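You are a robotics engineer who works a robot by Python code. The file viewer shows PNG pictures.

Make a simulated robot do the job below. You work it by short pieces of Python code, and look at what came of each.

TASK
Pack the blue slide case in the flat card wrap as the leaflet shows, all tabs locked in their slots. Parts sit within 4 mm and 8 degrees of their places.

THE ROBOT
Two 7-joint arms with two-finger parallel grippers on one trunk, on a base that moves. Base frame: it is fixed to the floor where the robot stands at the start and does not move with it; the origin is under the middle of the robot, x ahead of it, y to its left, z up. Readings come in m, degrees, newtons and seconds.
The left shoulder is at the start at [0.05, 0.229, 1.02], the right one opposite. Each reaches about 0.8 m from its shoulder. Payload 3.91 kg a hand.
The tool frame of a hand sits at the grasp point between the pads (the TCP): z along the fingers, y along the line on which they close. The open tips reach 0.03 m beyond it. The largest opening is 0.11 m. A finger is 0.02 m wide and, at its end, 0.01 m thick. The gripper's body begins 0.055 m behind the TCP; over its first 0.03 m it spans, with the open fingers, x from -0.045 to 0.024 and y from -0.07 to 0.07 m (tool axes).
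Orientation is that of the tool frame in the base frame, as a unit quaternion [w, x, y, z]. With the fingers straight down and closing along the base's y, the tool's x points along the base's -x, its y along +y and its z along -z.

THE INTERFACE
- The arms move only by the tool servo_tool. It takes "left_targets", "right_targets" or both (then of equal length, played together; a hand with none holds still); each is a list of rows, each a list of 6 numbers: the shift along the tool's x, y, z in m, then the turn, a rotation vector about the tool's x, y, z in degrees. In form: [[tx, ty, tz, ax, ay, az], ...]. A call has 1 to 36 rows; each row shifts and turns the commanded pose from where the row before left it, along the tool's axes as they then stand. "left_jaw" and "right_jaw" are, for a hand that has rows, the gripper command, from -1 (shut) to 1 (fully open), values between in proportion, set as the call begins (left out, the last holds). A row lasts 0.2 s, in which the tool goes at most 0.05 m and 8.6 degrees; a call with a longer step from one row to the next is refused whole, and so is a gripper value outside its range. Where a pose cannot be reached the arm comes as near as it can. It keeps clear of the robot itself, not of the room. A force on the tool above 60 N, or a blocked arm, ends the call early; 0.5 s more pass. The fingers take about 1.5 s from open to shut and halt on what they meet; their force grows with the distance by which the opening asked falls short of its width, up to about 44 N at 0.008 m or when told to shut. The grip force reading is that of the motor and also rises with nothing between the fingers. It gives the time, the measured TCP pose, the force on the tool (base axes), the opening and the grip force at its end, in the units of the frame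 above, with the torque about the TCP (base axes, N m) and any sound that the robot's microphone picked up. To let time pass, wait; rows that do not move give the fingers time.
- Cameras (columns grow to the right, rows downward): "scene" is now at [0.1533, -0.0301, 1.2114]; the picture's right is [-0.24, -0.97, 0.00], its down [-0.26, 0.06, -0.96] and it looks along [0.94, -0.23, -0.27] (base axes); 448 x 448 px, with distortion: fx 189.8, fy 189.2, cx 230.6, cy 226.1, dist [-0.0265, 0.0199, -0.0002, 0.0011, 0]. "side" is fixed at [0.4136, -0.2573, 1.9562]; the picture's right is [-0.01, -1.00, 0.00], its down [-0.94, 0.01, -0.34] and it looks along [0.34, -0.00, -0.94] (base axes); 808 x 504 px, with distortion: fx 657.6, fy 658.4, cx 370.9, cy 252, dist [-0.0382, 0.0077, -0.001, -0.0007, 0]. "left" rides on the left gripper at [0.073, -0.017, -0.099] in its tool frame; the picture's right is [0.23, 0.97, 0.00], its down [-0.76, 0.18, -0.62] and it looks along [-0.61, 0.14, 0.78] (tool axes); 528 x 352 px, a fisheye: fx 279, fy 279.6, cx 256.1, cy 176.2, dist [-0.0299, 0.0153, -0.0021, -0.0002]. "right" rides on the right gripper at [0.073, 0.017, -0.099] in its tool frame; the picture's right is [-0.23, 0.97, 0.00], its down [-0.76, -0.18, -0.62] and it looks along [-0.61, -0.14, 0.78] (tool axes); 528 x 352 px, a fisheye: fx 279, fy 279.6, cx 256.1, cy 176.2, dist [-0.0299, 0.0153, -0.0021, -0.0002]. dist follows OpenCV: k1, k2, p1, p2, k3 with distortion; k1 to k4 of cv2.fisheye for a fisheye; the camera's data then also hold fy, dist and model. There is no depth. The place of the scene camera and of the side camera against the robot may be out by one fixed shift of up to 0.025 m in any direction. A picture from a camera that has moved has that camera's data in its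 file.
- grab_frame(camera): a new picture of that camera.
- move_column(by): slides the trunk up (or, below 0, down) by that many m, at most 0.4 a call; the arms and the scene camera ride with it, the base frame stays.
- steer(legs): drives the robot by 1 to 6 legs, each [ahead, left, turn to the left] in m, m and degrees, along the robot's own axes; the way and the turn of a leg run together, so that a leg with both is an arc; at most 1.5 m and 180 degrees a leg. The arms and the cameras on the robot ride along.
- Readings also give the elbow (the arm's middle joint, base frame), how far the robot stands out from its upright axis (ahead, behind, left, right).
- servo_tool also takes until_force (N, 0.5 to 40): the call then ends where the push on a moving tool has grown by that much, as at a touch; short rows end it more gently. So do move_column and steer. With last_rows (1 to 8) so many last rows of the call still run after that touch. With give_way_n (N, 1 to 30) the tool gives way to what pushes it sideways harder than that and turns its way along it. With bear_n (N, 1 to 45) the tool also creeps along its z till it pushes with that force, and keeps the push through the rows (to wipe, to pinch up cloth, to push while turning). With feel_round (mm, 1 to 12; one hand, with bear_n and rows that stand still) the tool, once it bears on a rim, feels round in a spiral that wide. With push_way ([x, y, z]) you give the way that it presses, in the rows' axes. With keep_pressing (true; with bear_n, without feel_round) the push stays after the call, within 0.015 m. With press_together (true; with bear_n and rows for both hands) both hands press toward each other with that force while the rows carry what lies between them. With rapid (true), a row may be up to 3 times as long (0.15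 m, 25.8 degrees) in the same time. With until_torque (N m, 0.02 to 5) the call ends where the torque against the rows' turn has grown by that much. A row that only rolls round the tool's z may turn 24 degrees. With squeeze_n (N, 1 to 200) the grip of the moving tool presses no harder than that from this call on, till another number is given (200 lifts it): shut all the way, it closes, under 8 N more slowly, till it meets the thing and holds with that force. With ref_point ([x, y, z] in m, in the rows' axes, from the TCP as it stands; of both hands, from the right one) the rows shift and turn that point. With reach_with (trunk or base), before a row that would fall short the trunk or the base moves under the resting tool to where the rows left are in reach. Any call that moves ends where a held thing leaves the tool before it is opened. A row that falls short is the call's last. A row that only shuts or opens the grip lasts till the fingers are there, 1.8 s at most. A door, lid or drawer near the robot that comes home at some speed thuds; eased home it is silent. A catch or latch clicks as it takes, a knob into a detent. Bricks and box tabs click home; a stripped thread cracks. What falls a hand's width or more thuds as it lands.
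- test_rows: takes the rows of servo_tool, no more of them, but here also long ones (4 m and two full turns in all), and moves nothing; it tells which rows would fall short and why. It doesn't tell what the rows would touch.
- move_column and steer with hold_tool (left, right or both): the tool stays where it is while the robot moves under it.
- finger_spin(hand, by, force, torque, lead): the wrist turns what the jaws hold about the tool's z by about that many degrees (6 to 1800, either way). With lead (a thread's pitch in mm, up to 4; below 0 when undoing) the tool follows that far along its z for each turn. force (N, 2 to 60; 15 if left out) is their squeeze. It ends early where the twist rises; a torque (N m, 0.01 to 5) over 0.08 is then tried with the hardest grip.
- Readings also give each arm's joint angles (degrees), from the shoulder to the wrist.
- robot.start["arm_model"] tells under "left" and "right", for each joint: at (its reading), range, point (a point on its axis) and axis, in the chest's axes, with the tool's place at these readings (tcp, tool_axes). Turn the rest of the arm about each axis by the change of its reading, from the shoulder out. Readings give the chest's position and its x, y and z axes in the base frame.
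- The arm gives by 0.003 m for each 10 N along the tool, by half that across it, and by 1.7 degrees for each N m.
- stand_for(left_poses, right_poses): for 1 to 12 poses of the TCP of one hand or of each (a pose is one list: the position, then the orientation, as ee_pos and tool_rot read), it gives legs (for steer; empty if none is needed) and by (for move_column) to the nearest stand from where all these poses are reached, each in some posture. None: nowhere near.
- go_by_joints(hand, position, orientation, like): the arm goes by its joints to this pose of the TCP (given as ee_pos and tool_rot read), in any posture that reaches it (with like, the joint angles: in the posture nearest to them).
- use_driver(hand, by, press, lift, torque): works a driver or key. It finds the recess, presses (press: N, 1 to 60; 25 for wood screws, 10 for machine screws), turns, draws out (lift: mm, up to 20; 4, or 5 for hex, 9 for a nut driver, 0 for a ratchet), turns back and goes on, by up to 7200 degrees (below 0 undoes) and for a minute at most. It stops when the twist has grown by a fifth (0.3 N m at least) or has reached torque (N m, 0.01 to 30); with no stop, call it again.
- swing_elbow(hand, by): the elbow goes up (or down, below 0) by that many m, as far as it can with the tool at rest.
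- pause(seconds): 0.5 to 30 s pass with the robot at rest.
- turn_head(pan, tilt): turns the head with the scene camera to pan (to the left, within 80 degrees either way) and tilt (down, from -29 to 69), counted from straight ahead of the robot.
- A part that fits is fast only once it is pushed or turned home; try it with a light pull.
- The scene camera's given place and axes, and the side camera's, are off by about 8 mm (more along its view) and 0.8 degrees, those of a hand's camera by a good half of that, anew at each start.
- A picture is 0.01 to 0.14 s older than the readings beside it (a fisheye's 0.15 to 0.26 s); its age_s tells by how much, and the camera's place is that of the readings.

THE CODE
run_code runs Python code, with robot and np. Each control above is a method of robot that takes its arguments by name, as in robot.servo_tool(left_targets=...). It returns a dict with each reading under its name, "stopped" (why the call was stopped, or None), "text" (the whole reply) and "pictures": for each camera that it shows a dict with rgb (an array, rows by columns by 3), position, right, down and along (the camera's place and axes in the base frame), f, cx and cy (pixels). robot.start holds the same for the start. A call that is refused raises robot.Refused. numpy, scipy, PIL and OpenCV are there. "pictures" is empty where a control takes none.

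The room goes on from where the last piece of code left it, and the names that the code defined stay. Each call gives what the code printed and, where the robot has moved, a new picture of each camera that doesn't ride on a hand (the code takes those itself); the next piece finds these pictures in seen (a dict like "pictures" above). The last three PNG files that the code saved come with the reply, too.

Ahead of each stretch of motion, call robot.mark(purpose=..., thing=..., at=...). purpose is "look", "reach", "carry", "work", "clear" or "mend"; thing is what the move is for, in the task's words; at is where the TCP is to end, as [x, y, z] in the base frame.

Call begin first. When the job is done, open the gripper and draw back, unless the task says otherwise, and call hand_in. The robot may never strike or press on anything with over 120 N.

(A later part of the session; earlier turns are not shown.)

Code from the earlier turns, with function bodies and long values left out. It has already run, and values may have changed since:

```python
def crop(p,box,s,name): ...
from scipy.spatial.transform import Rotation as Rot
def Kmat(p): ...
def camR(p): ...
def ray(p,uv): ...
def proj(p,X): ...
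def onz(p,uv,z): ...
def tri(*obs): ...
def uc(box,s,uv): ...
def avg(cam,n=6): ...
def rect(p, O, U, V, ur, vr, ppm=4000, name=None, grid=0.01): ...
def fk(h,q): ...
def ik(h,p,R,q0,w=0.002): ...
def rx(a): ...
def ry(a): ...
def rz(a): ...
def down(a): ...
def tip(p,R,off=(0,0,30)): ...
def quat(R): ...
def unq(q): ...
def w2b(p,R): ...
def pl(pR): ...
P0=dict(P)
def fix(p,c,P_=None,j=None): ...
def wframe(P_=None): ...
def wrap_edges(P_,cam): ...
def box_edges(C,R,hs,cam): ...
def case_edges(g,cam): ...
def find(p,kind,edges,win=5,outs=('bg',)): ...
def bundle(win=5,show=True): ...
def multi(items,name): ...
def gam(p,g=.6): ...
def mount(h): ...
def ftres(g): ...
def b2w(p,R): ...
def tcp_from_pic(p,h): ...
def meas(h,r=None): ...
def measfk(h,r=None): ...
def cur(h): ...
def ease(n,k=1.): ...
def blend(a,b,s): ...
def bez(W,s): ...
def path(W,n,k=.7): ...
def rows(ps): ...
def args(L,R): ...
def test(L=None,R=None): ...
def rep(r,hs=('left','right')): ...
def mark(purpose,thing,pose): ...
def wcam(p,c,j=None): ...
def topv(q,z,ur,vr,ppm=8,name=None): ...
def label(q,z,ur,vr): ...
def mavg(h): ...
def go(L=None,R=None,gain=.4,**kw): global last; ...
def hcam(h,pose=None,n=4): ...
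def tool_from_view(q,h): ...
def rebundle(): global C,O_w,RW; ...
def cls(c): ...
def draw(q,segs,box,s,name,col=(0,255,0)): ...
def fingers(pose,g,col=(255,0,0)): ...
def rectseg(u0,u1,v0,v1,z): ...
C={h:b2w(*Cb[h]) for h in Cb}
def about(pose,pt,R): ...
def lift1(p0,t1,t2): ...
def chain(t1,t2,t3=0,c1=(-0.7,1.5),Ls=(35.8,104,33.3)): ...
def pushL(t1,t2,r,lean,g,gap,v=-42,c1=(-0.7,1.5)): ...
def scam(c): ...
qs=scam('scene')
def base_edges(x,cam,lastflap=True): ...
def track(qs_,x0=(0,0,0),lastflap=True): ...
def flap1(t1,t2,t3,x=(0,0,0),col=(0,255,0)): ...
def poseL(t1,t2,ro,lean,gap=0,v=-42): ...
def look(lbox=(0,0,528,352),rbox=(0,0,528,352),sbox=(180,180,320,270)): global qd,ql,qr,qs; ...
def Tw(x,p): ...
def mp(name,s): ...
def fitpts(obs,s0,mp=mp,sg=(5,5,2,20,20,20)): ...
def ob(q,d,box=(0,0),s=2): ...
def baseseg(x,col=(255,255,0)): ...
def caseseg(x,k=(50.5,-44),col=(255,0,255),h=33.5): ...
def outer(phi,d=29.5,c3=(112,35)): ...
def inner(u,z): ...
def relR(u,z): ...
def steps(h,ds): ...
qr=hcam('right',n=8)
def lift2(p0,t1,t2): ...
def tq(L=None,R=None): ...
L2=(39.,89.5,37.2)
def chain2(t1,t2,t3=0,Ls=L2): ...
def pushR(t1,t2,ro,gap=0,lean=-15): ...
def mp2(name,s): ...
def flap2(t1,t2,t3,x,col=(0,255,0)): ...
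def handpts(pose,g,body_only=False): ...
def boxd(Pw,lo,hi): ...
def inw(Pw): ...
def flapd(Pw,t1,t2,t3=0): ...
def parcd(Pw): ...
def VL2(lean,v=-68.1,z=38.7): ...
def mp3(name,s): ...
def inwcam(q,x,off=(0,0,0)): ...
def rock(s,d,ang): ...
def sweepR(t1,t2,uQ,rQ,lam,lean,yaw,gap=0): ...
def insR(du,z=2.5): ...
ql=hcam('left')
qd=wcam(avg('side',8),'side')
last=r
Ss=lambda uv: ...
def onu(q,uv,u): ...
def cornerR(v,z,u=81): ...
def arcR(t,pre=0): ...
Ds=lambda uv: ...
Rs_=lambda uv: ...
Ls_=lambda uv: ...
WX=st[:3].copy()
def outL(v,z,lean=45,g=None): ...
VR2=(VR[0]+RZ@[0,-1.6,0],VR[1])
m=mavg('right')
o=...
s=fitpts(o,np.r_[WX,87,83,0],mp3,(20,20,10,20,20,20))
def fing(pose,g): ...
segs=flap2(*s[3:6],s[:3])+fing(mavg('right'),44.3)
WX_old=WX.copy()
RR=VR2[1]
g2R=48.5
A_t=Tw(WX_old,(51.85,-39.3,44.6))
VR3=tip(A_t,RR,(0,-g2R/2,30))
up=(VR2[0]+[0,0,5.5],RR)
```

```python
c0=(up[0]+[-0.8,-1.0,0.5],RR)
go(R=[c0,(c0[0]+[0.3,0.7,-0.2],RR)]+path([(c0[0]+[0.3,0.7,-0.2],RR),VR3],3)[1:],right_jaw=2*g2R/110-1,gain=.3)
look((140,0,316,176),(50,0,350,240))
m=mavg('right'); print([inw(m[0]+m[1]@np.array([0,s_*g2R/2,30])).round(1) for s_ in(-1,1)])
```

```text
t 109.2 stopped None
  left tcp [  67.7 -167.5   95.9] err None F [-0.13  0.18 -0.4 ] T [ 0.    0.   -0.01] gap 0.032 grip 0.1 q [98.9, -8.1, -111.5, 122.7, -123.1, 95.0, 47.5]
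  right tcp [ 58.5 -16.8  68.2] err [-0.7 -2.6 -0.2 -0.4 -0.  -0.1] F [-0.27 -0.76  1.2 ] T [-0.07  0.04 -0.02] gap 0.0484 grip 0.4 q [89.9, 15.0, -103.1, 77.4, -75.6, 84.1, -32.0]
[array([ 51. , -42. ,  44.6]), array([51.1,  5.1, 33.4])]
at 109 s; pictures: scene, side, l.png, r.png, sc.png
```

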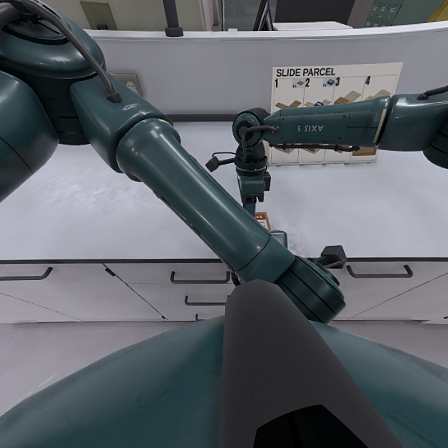

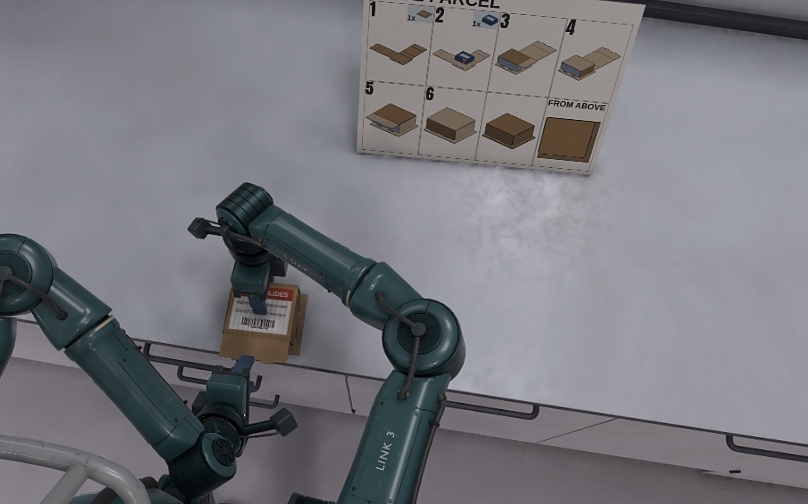

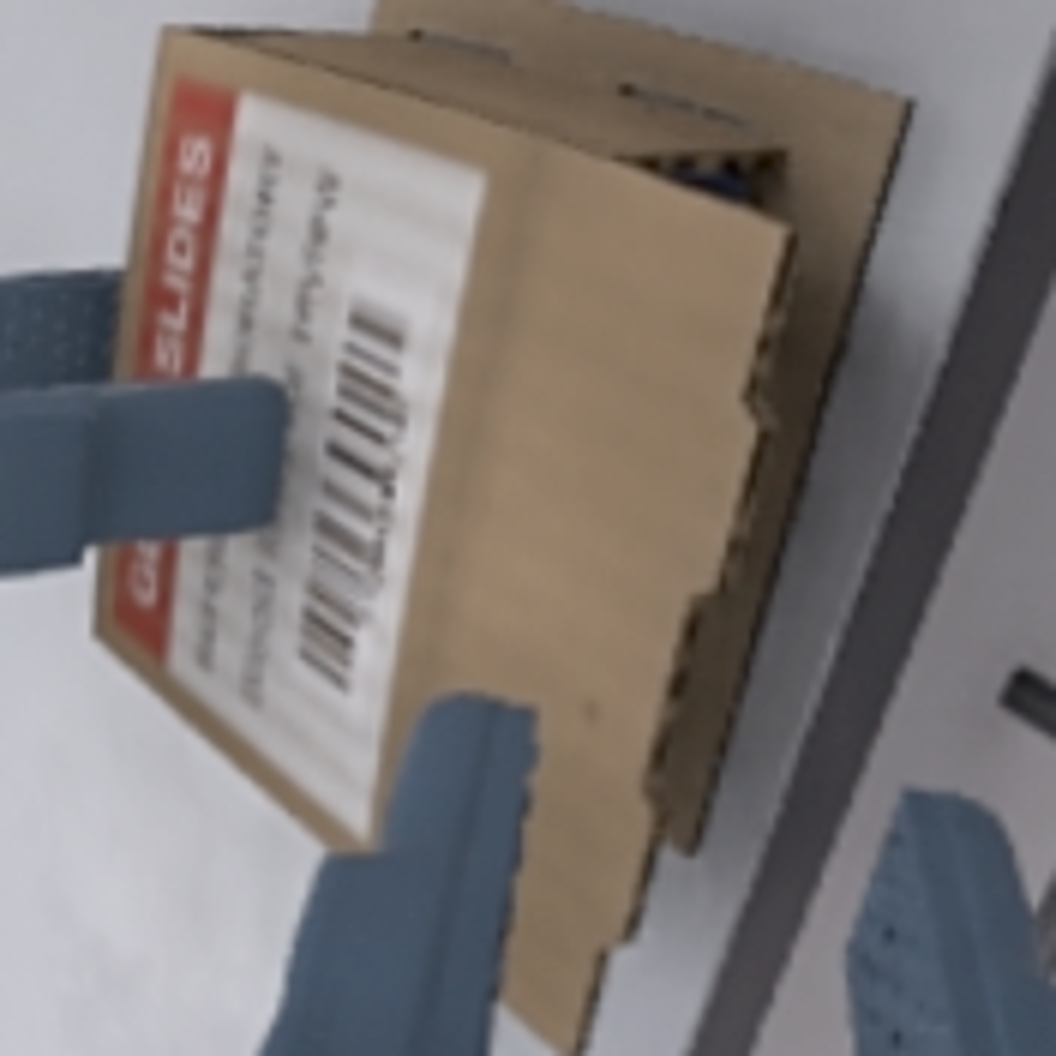

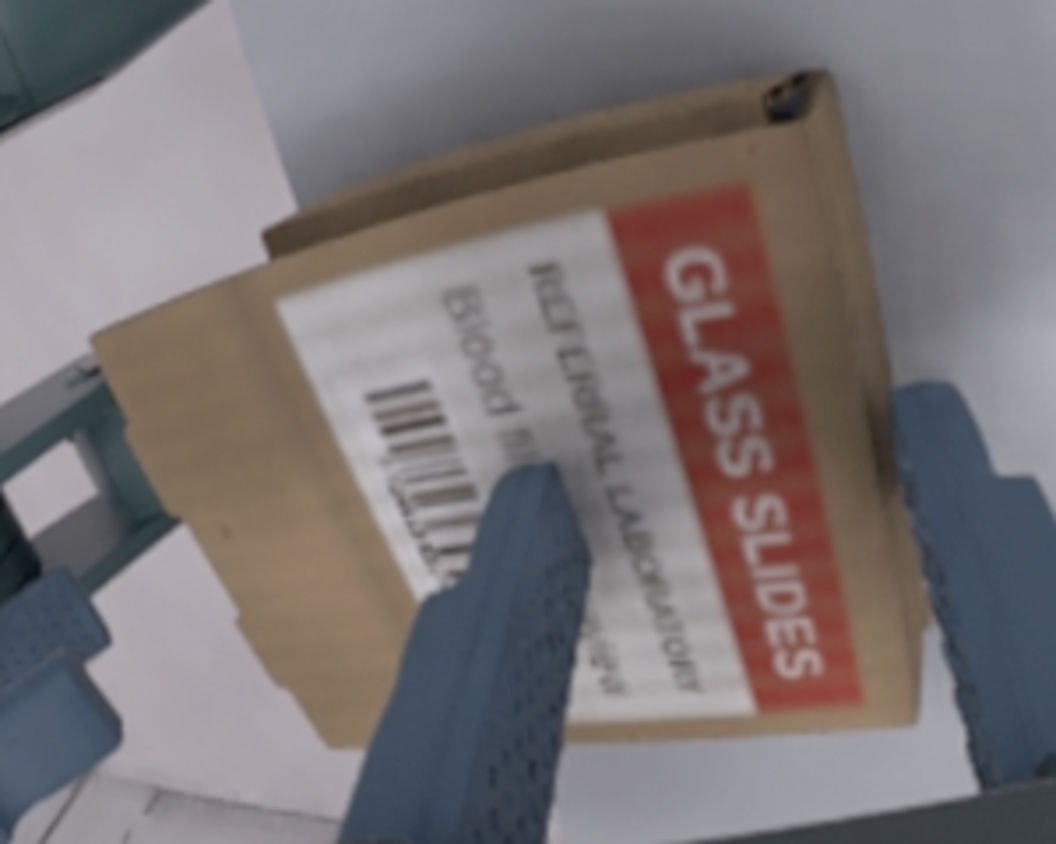

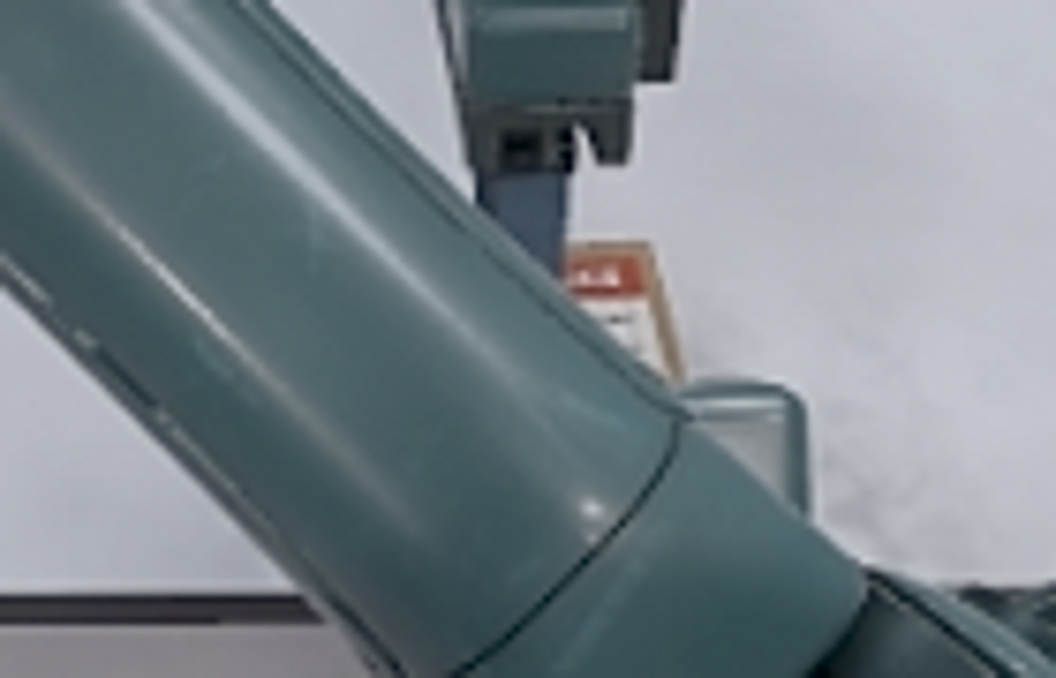

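```python
oL=ob(ql,dict(c2R=(164,27),c3R=(545,135),eR=(783,226),c2L=(92,630),bNR=(907,97),bNL=(691,852),eL=(570,1056)),(140,0),6)
oR=ob(qr,dict(eL=(92,338),eR=(332,748),c2R=(915,721),c2L=(810,118),sNL=(268,240)),(50,0),3.52)
s=fitpts(oL+oR,np.r_[WX,87,88,0],mp3,(20,20,10,20,20,20)); print([p.round(1) for p in chain2(*s[3:6])])
s1=fitpts(oL,np.r_[WX,87,88,0],mp3,(20,20,10,20,20,20)); print([p.round(1) for p in chain2(*s1[3:6])])
print(C['left'][0], mavg('left')[0], cur('left')[0], meas('left')[0], measfk('left')[0])
segs=flap2(*s1[3:6],s1[:3])+fing(mavg('left'),32)
_=draw(ql,segs,(140,0,316,176),6,'l.png')
```

```text
[ 7.4 -7.6  2.8 85.8 89.7 -1.8  1.6  0.6  0.2 -1.6 -0.6  2.1] res [-0.4 -0.3  0.   0.1  0.2 -0.3  0.3  0.1 -0.2 -0.1 -0.3  0.7  0.1 -0.5 -0.2 -0.3 -0.3  0.5  0.5 -0.4 -0.1  1.3 -0.5 -1. ]
[array([1.8, 1.5]), array([ 4.6, 40.4]), array([-84.6,  47.4]), array([-121.6,   51.4])]
[ 5.9 -8.2  2.7 86.3 89.  -1.7  0.   0.   0.3] res [-0.1 -0.3 -0.   0.1  0.1 -0.2  0.5  0.1 -0.  -0.1 -0.2  0.7 -0.2 -0.1]
[array([1.8, 1.5]), array([ 4.3, 40.4]), array([-84.9,  47.8]), array([-121.8,   52. ])]
[  67.4995 -168.0936   96.2887] [  67.6899 -167.4934   95.9358] [  67.7947 -166.629    96.1989] [  67.6432 -168.0589   95.3441] [  67.6317 -167.7922   96.2643]
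at 109 s; pictures: l.png
```

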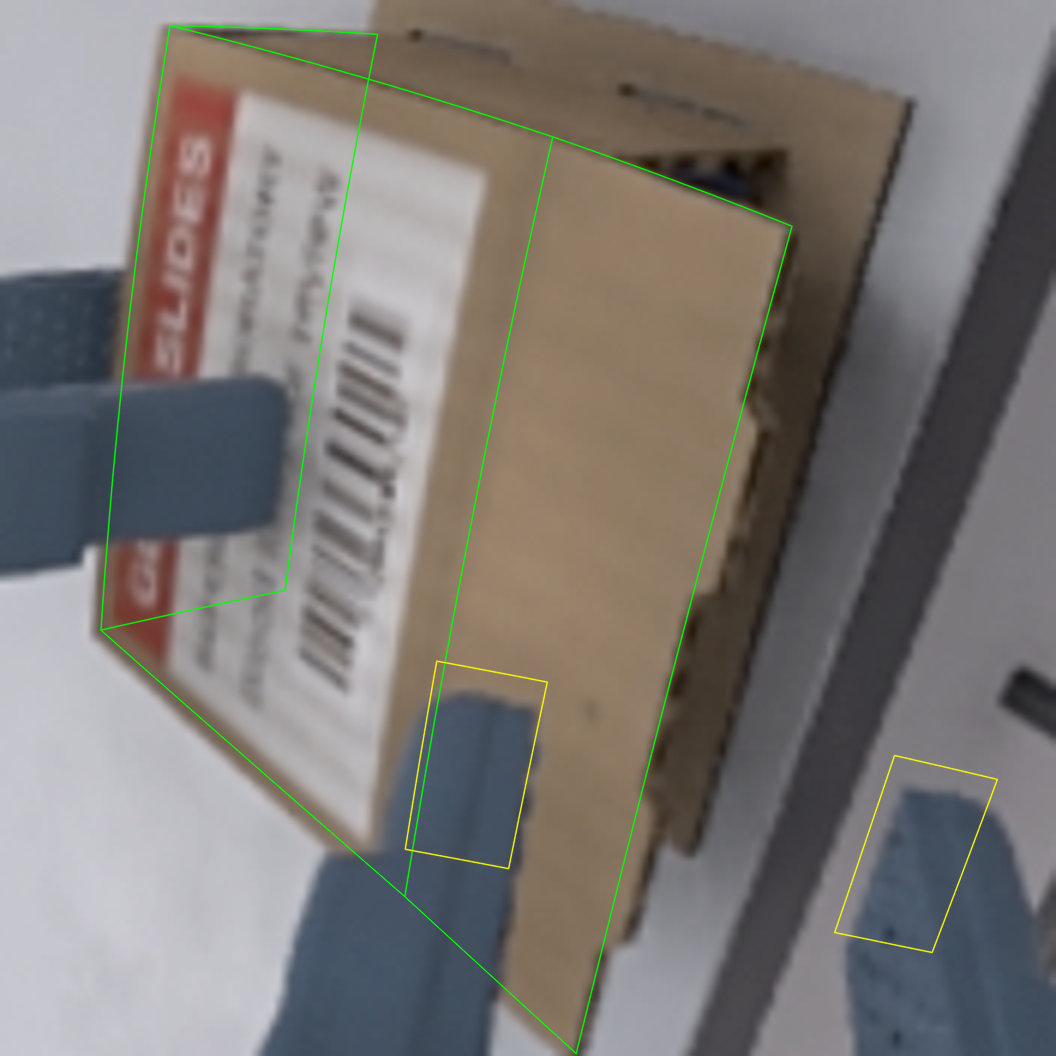

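```python
WX=np.array([6.2,-8.1,2.75]); RZ=rz(WX[2])
gL=37.
H3=np.array([-85.3,40.2])
def onp(phi,r,H=H3):
    f=np.radians(phi); return H+r*np.array([-np.sin(f),-np.cos(f)])+1.4*np.array([-np.cos(f),np.sin(f)])
def inL(v,z,lean=45): return tip(Tw(WX,(51.3,v,z)),rz(WX[2])@rx(lean)@down(0),(0,gL/2,30))
def corn(p,g=None):
    g=g or gL
    return {k:inw(p[0]+p[1]@np.array([0,y,30]))[1:].round(1) for k,y in(('Co',g/2+10),('Ci',g/2),('Ui',-g/2),('Uo',-g/2-10))}
ap=[C['left']]+[bez([C['left'],outL(-140,70),outL(-118,72),outL(-118,52)],s_) for s_ in(.08,.24,.44,.64,.82,1.)]
fold=[outL(-118.3,44.5)]+[outL(*onp(f,33)) for f in(83,73,63,53,45)]+[inL(*onp(f,23)) for f in(37,32,30)]
PL=ap+fold
for p in PL: print(corn(p))
test(L=PL+[inL(-92,23),inL(-86,20),inL(-86,10)])
```

```text
{'Co': array([-165.3,   55. ]), 'Ci': array([-157.7,   61.4]), 'Ui': array([-129.3,   85.2]), 'Uo': array([-121.6,   91.6])}
{'Co': array([-159.3,   58.3]), 'Ci': array([-151.8,   64.9]), 'Ui': array([-123.9,   89.2]), 'Uo': array([-116.4,   95.8])}
{'Co': array([-147.9,   63.4]), 'Ci': array([-140.6,   70.2]), 'Ui': array([-113.4,   95.3]), 'Uo': array([-106.1,  102.1])}
{'Co': array([-135.4,   66.5]), 'Ci': array([-128.2,   73.4]), 'Ui': array([-101.7,   99.2]), 'Uo': array([-94.5, 106.1])}
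{'Co': array([-125.7,   65.5]), 'Ci': array([-118.6,   72.5]), 'Ui': array([-92.3,  98.6]), 'Uo': array([-85.2, 105.6])}
{'Co': array([-120. ,   60.7]), 'Ci': array([-113. ,   67.8]), 'Ui': array([-86.8,  93.9]), 'Uo': array([-79.7, 101. ])}
{'Co': array([-118.,   52.]), 'Ci': array([-110.9,   59.1]), 'Ui': array([-84.8,  85.2]), 'Uo': array([-77.7,  92.3])}
{'Co': array([-118.3,   44.5]), 'Ci': array([-111.2,   51.6]), 'Ui': array([-85.1,  77.7]), 'Uo': array([-78. ,  84.8])}
{'Co': array([-118.2,   37.6]), 'Ci': array([-111.2,   44.6]), 'Ui': array([-85. ,  70.8]), 'Uo': array([-77.9,  77.9])}
{'Co': array([-117.3,   31.9]), 'Ci': array([-110.2,   39. ]), 'Ui': array([-84. ,  65.1]), 'Uo': array([-77. ,  72.2])}
{'Co': array([-115.3,   26.5]), 'Ci': array([-108.3,   33.5]), 'Ui': array([-82.1,  59.7]), 'Uo': array([-75. ,  66.8])}
{'Co': array([-112.5,   21.5]), 'Ci': array([-105.4,   28.5]), 'Ui': array([-79.3,  54.7]), 'Uo': array([-72.2,  61.8])}
{'Co': array([-109.6,   17.9]), 'Ci': array([-102.6,   24.9]), 'Ui': array([-76.4,  51.1]), 'Uo': array([-69.3,  58.2])}
{'Co': array([-107.3,   15.6]), 'Ci': array([-100.3,   22.7]), 'Ui': array([-74.1,  48.8]), 'Uo': array([-67. ,  55.9])}
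{'Co': array([-105.7,   14.4]), 'Ci': array([-98.7,  21.4]), 'Ui': array([-72.5,  47.6]), 'Uo': array([-65.4,  54.7])}
{'Co': array([-105.1,   13.9]), 'Ci': array([-98.,  21.]), 'Ui': array([-71.8,  47.1]), 'Uo': array([-64.8,  54.2])}
left_targets 18 max step 0.012 1.7
every row is in reach
at 109 s; pictures: scene, side
```

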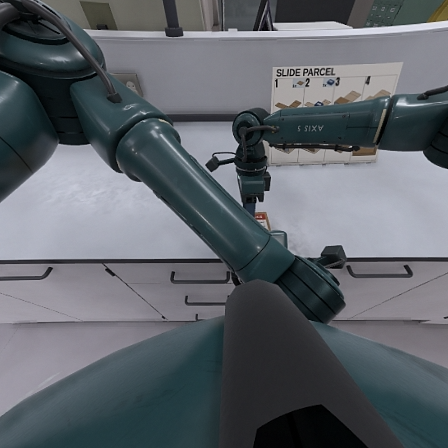

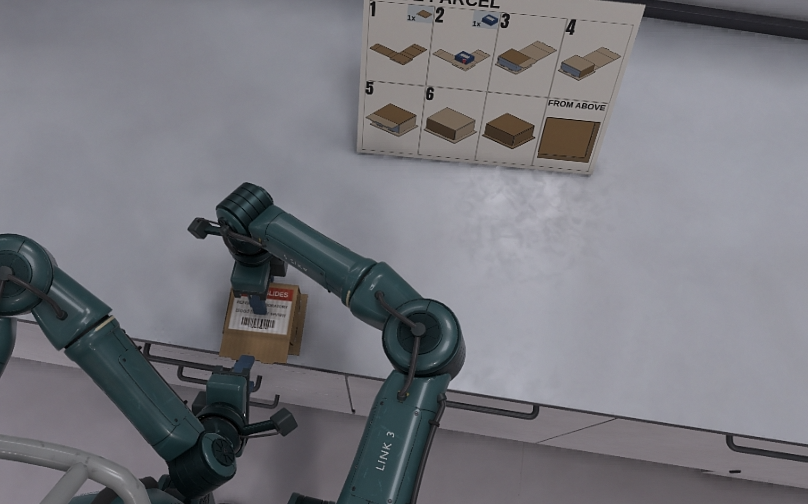

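```python
mark('work','end panel of the FOLD LAST flap',PL[-1])
go(L=PL,left_jaw=2*gL/110-1,gain=0)
cmdL=PL[-1]
print(corn(mavg('left')))
ql=hcam('left',mavg('left')); qr=hcam('right',mavg('right'))
draw(ql,[],(0,0,528,352),2,'l.png'); _=draw(qr,[],(50,0,350,240),4,'r.png')
```

```text
t 112.4 stopped None
  left tcp [  61.6 -111.9   57. ] err [-0.9 -0.2  1.7 -0.2 -0.1 -0.2] F [ 0.89 -2.68  5.7 ] T [-0.12  0.02  0.01] gap 0.0364 grip 0.0 q [96.4, -6.2, -120.6, 115.6, -133.9, 88.6, 44.9]
  right tcp [ 58.9 -16.5  67.6] err None F [-0.46  1.44 -0.3 ] T [ 0.03 -0.    0.03] gap 0.0488 grip 1.0 q [89.8, 15.0, -103.2, 77.5, -75.7, 84.0, -32.0]
{'Co': array([-105.4,   15.6]), 'Ci': array([-98.3,  22.6]), 'Ui': array([-72.1,  48.7]), 'Uo': array([-65. ,  55.7])}
at 113 s; pictures: scene, side, l.png, r.png
```

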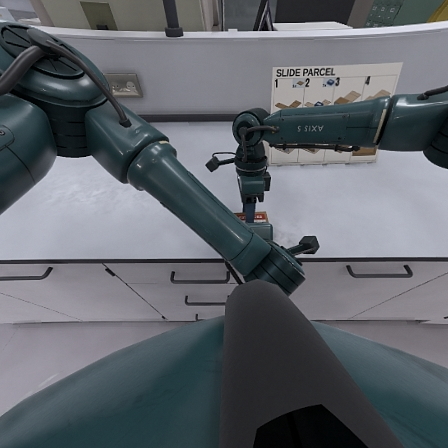

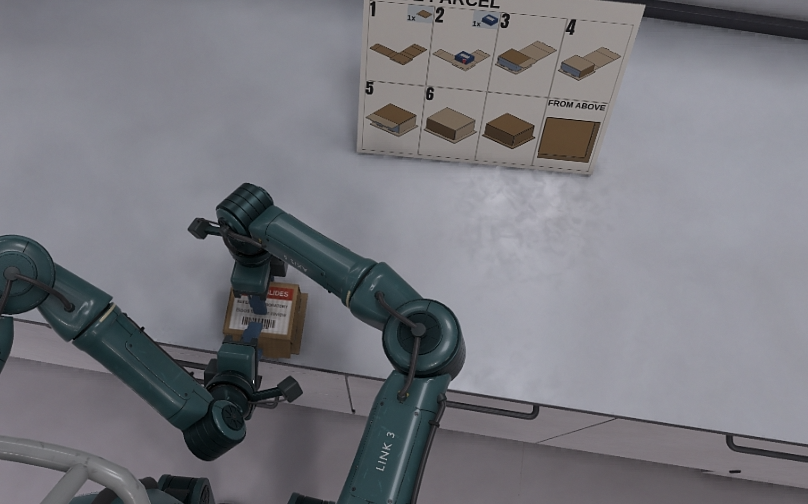

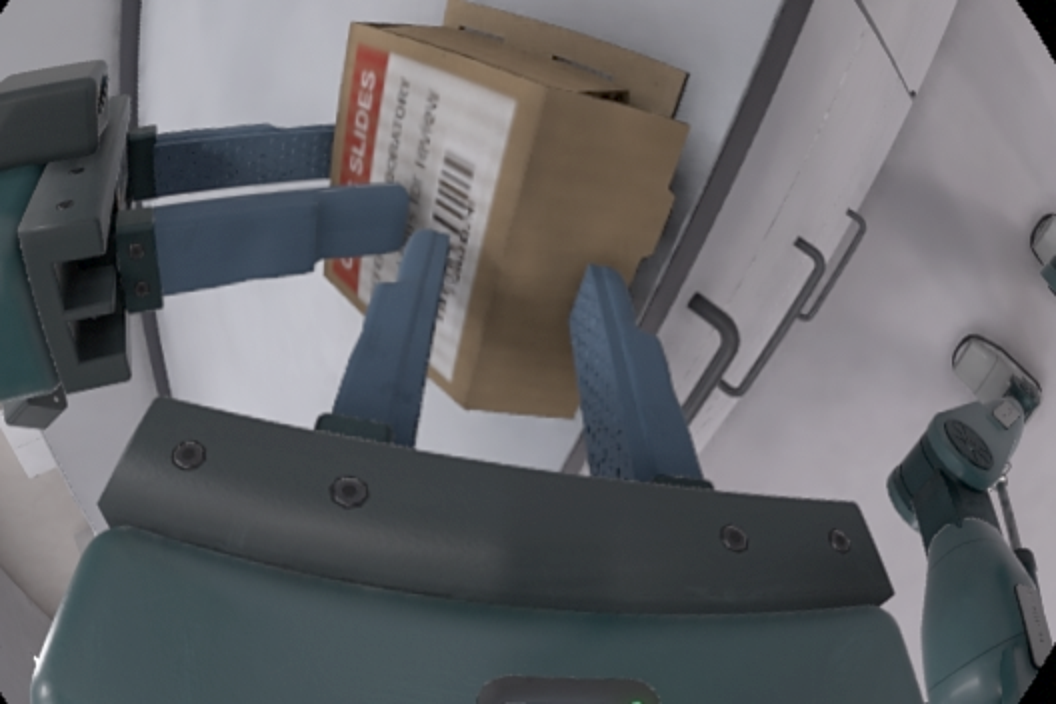

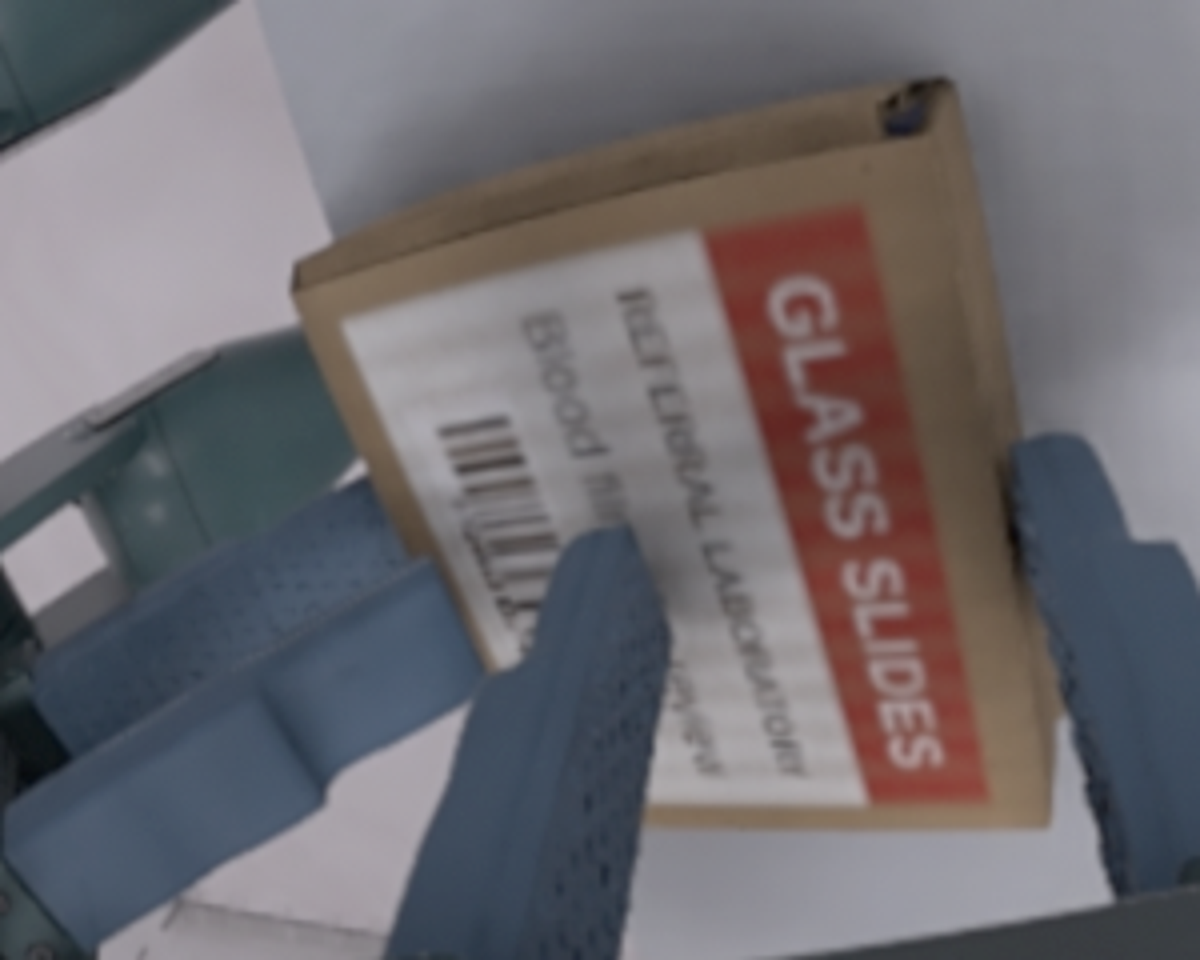

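```python
_=draw(ql,[],(150,0,370,220),5,'l.png')
```

```text
at 113 s; pictures: l.png
```

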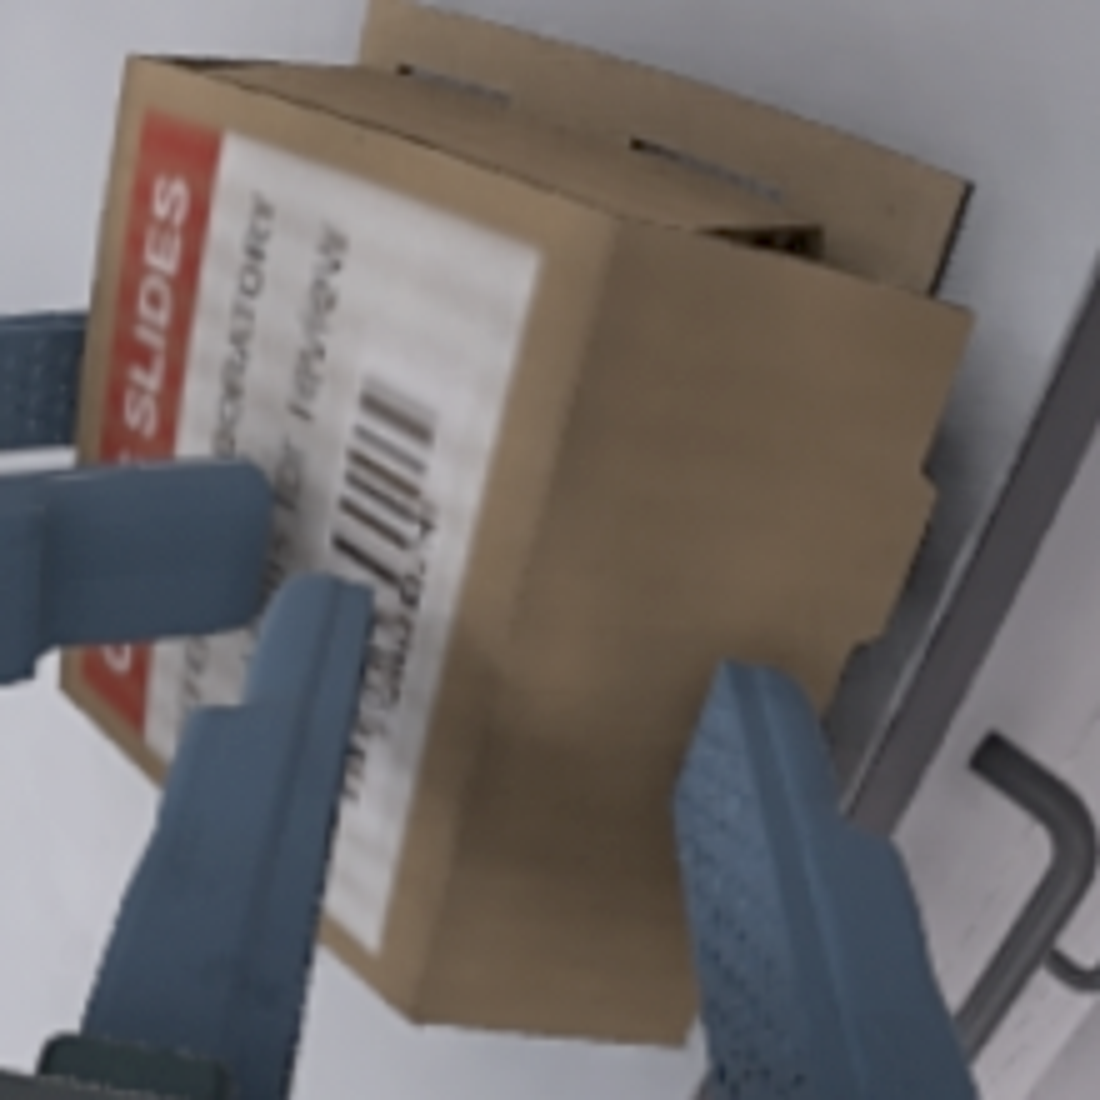

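```python
oL=ob(ql,dict(c2R=(129,57),c3R=(610,211),eR=(974,315),c2L=(59,686),bNR=(966,182),c3L=(412,1018),eL=(686,1046)),(150,0),5)
s1=fitpts(oL,np.r_[WX,87,92,55],mp3,(3,3,3,3,20,20)); ch=chain2(*s1[3:6]); print([p.round(1) for p in ch], 'phi',270-s1[3:6].sum())
oR=ob(qr,dict(c3L=(297,295),c2R=(1049,826),c2L=(928,136),sNL=(303,260)),(50,0),4)
s=fitpts(oL+oR,np.r_[WX,87,92,55],mp3,(3,3,3,3,20,20)); ch=chain2(*s[3:6]); print([p.round(1) for p in ch], 'phi',270-s[3:6].sum())
_=draw(ql,flap2(*s1[3:6],s1[:3])+baseseg(s1[:3])+fing(mavg('left'),36.5),(150,0,370,220),5,'l.png')
```

```text
[ 5.2 -7.1  2.9 85.3 95.2 49.6  0.1 -0.1  0.7] res [-0.5 -0.1  0.4  0.9  0.1 -0.2  0.3  0.4  0.2 -0.6 -0.7 -0.2 -0.1  0.1]
[array([1.8, 1.5]), array([ 5. , 40.4]), array([-84.5,  39.7]), array([-108.3,   11.1])] phi 39.89660776422497
[ 6.6 -6.7  2.8 86.4 93.8 50.6  1.2 -0.1  0.7 -1.4  0.   0.5] res [-0.2 -0.4  0.5  0.9  0.2 -0.3  0.4  0.3 -0.1 -0.9 -0.9  0.2 -0.3  0.  -0.2 -0.9  0.1 -0.1  0.2 -0.1 -0.3  1.5]
[array([1.8, 1.5]), array([ 4.3, 40.4]), array([-85.2,  40.1]), array([-108.7,   11.3])] phi 39.201535948215394
at 113 s; pictures: l.png
```

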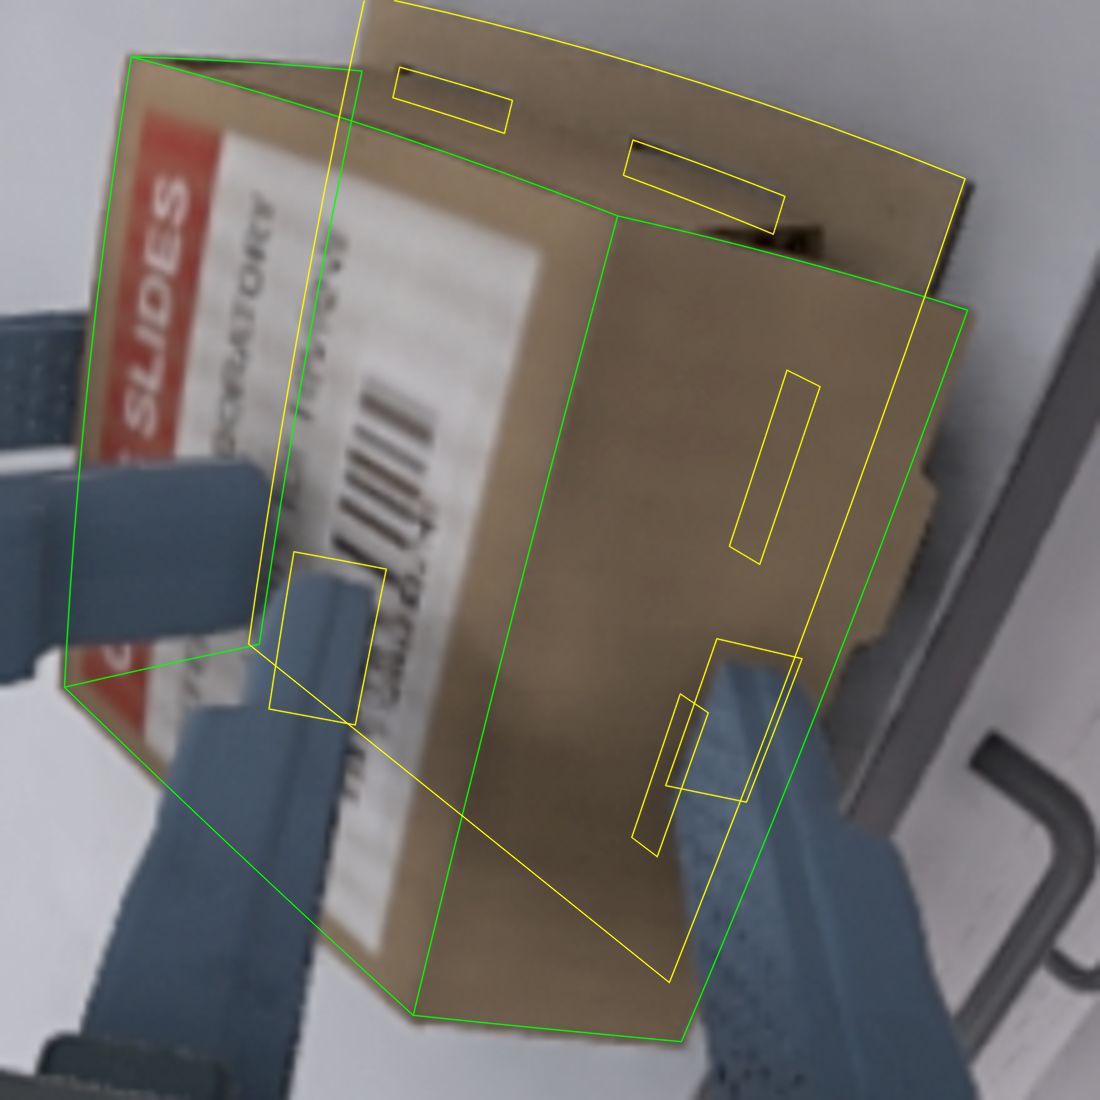

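```python
def dl(base,ds): return [base]+[(base[0]+RZ@np.array([0,d[0],d[1]],float),base[1]) for d in ds]
tq(L=dl(cmdL,[(11,1.5),(14,0),(16,-1),(18,-2),(17,-10)]))
P=dl(cmdL,[(1.5,0.8),(4,2.5),(6.7,4.0),(8.8,3.7),(10.2,2.5),(11,1.5)])
mark('work','end panel of the FOLD LAST flap',P[-1])
go(L=P,gain=0); cmdL=P[-1]
print(corn(mavg('left')))
ql=hcam('left',mavg('left')); qr=hcam('right',mavg('right'))
draw(ql,[],(150,0,370,220),5,'l.png'); _=draw(qr,[],(50,0,350,240),4,'r.png')
```

```text
every row is in reach
t 113.9 stopped None
  left tcp [  61.9 -103.3   57. ] err [-0.1 -2.7  0.2 -0.9 -0.2 -0.3] F [ 0.69 -6.68  0.  ] T [-0.19  0.01  0.01] gap 0.0374 grip 1.9 q [96.6, -5.4, -120.4, 114.6, -133.6, 86.9, 43.3]
  right tcp [ 58.7 -13.9  69. ] err None F [-0.28  6.66  0.6 ] T [ 0.25 -0.   -0.01] gap 0.0496 grip 3.4 q [90.0, 15.0, -103.2, 77.5, -76.0, 83.7, -31.9]
{'Co': array([-97.4,  15.6]), 'Ci': array([-90.2,  22.6]), 'Ui': array([-63.6,  48.3]), 'Uo': array([-56.4,  55.3])}
Traceback (most recent call last):
  File "code88", line 7, in <module>
    ql=hcam('left',mavg('left')); qr=hcam('right',mavg('right'))
  File "code18", line 21, in hcam
    p=avg(h,n); pos,R=pose or C[h]; q=fix(MT[h],h); q['rgb']=p['rgb']; q['position']=pos/1000+R@q['position']
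                                      ~~~^^^^^^^^^
  File "code10", line 12, in fix
    d=np.array([P_[c+str(i)] for i in range(6)])
                ~~^^^^^^^^^^
TypeError: list indices must be integers or slices, not str
at 114 s; pictures: scene, side
```

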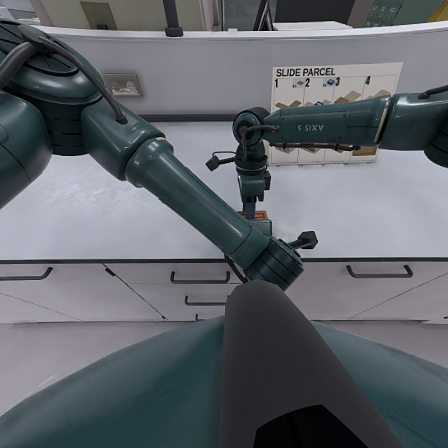

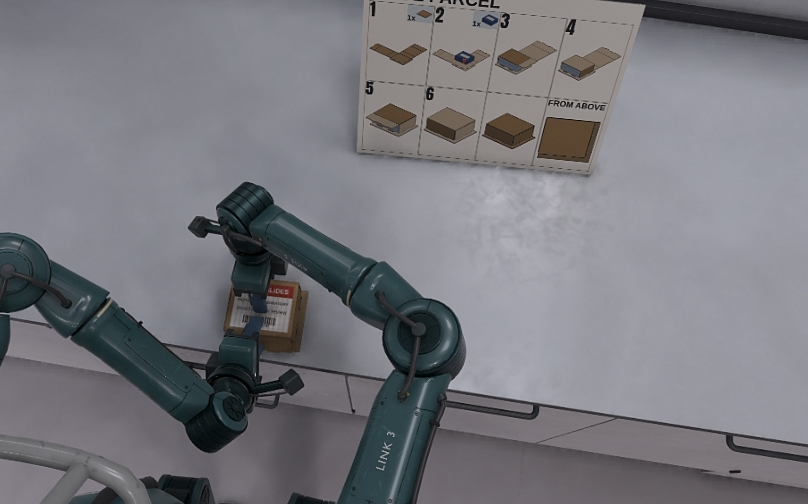

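```python
Cold={'left':(np.array([67.4995,-168.0936,96.2887]),np.array([[0.9986,0.0401,-0.035],[0.0532,-0.7652,0.6416],[-0.0011,-0.6425,-0.7663]])),
'right':(np.array([58.8901,-14.4586,72.3375]),np.array([[-0.9987,-0.0492,0.0111],[-0.0505,0.9732,-0.2244],[0.0002,-0.2247,-0.9744]]))}
P=dict(P0)
def solve_d(q0,q):
    R0,R1=camR(q0),camR(q)
    return np.r_[R0.T@(np.array(q['position'])-q0['position'])*1000,Rot.from_matrix(R0.T@R1).as_rotvec(degrees=True)]
newd={}
for h_,q_ in(('left',o[0][0]),('right',o[-1][0])):
    newd[h_]=solve_d(hcam(h_,(Cold[h_][0],Rot.from_matrix(Cold[h_][1]).as_matrix()),1),q_)
newd['scene']=solve_d(scam('scene'),qs); newd['side']=solve_d(scam('side'),qd)
for k_,d_ in newd.items():
    print(k_,d_.round(2))
    for i_ in range(6): P[k_+str(i_)]=d_[i_]
def lk():
    global ql,qr
    ql=hcam('left',mavg('left')); qr=hcam('right',mavg('right'))
    draw(ql,[],(150,0,370,220),5,'l.png'); draw(qr,[],(50,0,350,240),4,'r.png')
lk()
```

```text
left [-0.42  0.69 -5.06  0.11  0.19 -0.03]
right [-0.68  0.25  1.03 -0.44 -0.13  0.16]
scene [-6.01  4.72 19.29 -0.15  0.48  0.7 ]
side [-2.86 -0.02 12.77  0.1   0.48  0.36]
at 114 s; pictures: l.png, r.png
```

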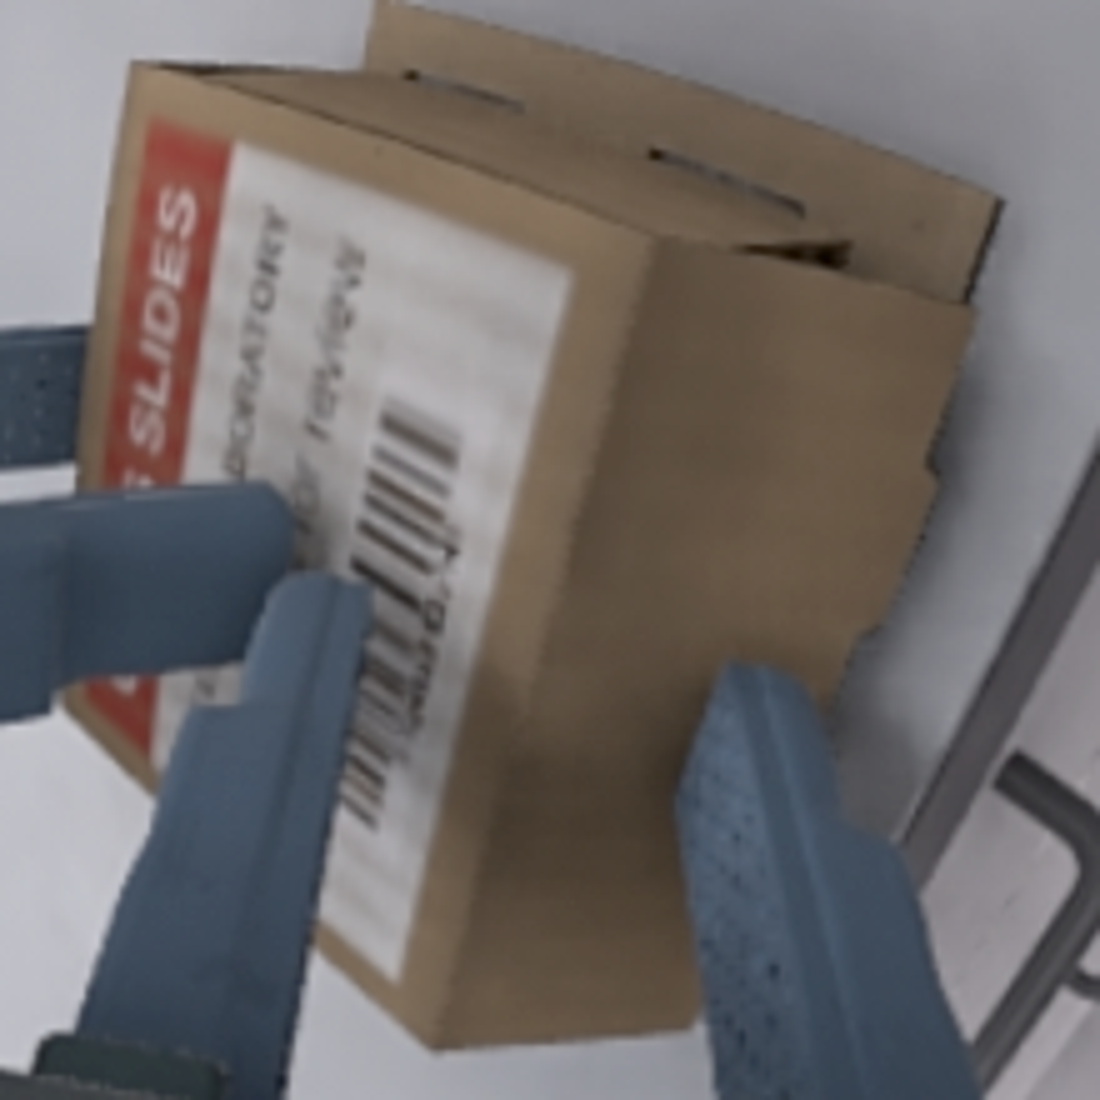

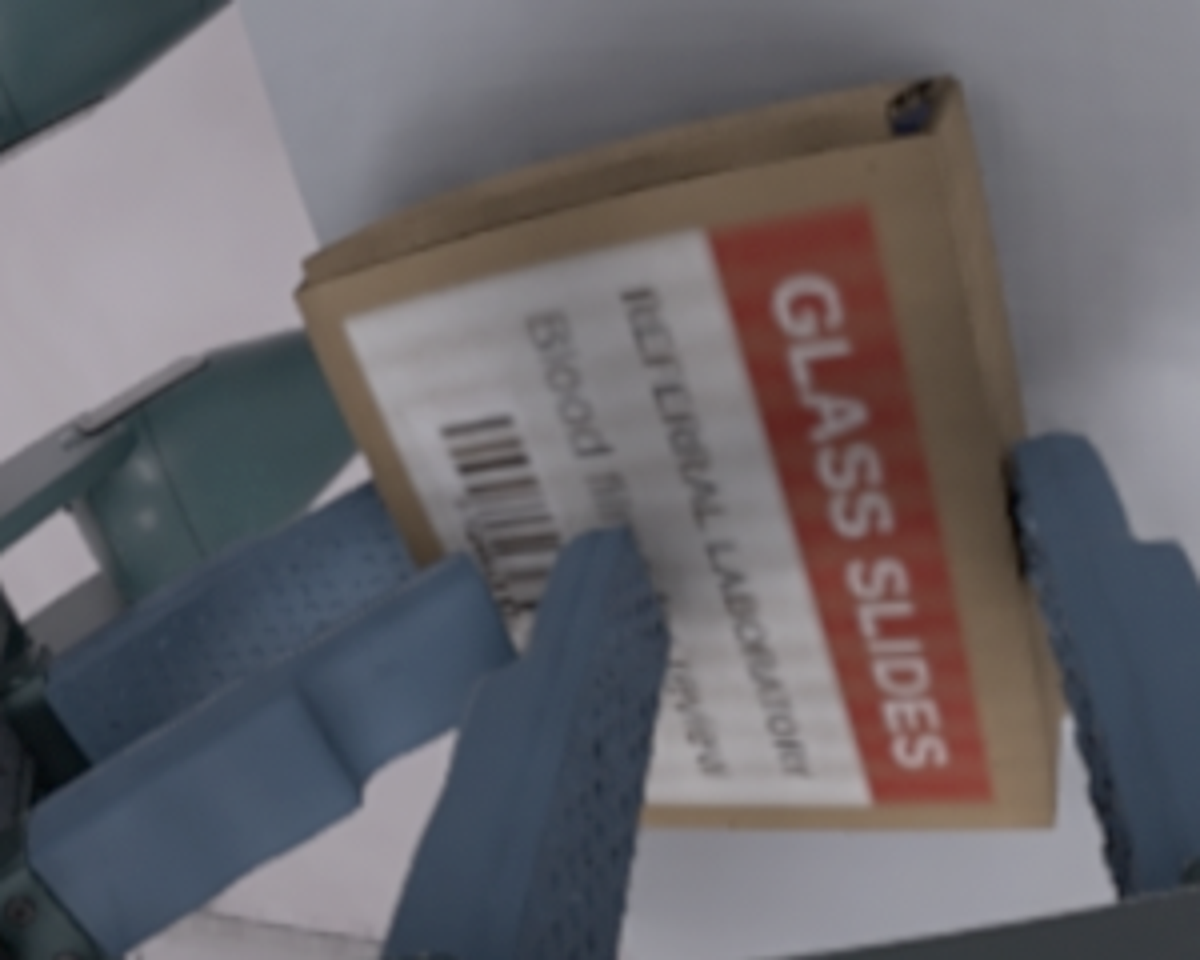

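```python
oL=ob(ql,dict(c2R=(134,63),c3R=(650,231),eR=(975,311),c2L=(61,706),bNR=(999,196),c3L=(433,1048),eL=(694,1028)),(150,0),5)
def rep(s):
    ch=chain2(*s[3:6]); ph=270-s[3:6].sum(); f=np.radians(ph)
    print([p.round(1) for p in ch],'phi',ph.round(1),'tab',(ch[2]+40.2*np.array([-np.sin(f),-np.cos(f)])).round(1))
s1=fitpts(oL,np.r_[6,-4,2.8,86,93,62],mp3,(3,3,3,2,20,20)); rep(s1)
_=draw(ql,flap2(*s1[3:6],s1[:3])+baseseg(s1[:3])+fing(mavg('left'),37.4)+fing(mavg('right'),49.6),(150,0,370,220),5,'l.png')
from scipy.spatial.distance import cdist
print(cdist(handpts(mavg('left'),37.4),handpts(mavg('right'),49.6)).min())
m=mavg('right'); print([inw(m[0]+m[1]@np.array([0,y,30])).round(1) for y in(-34.8,-24.8,24.8)])
```

```text
[ 5.8 -3.6  2.7 86.  94.6 62.7  0.  -0.  -0.2] res [-0.3 -0.1 -0.1  0.8  0.4 -0.2  0.8  0.3  0.1 -0.2 -0.4 -0.3 -0.1 -0.1]
[array([1.8, 1.5]), array([ 4.5, 40.4]), array([-85. ,  39.5]), array([-101.7,    6.3])] phi 26.7 tab [-103.     3.6]
9.080201453129341
[array([ 52.2, -48.9,  47.4]), array([ 52.2, -39.1,  45.2]), array([52.1,  9.3, 34.3])]
at 114 s; pictures: l.png
```

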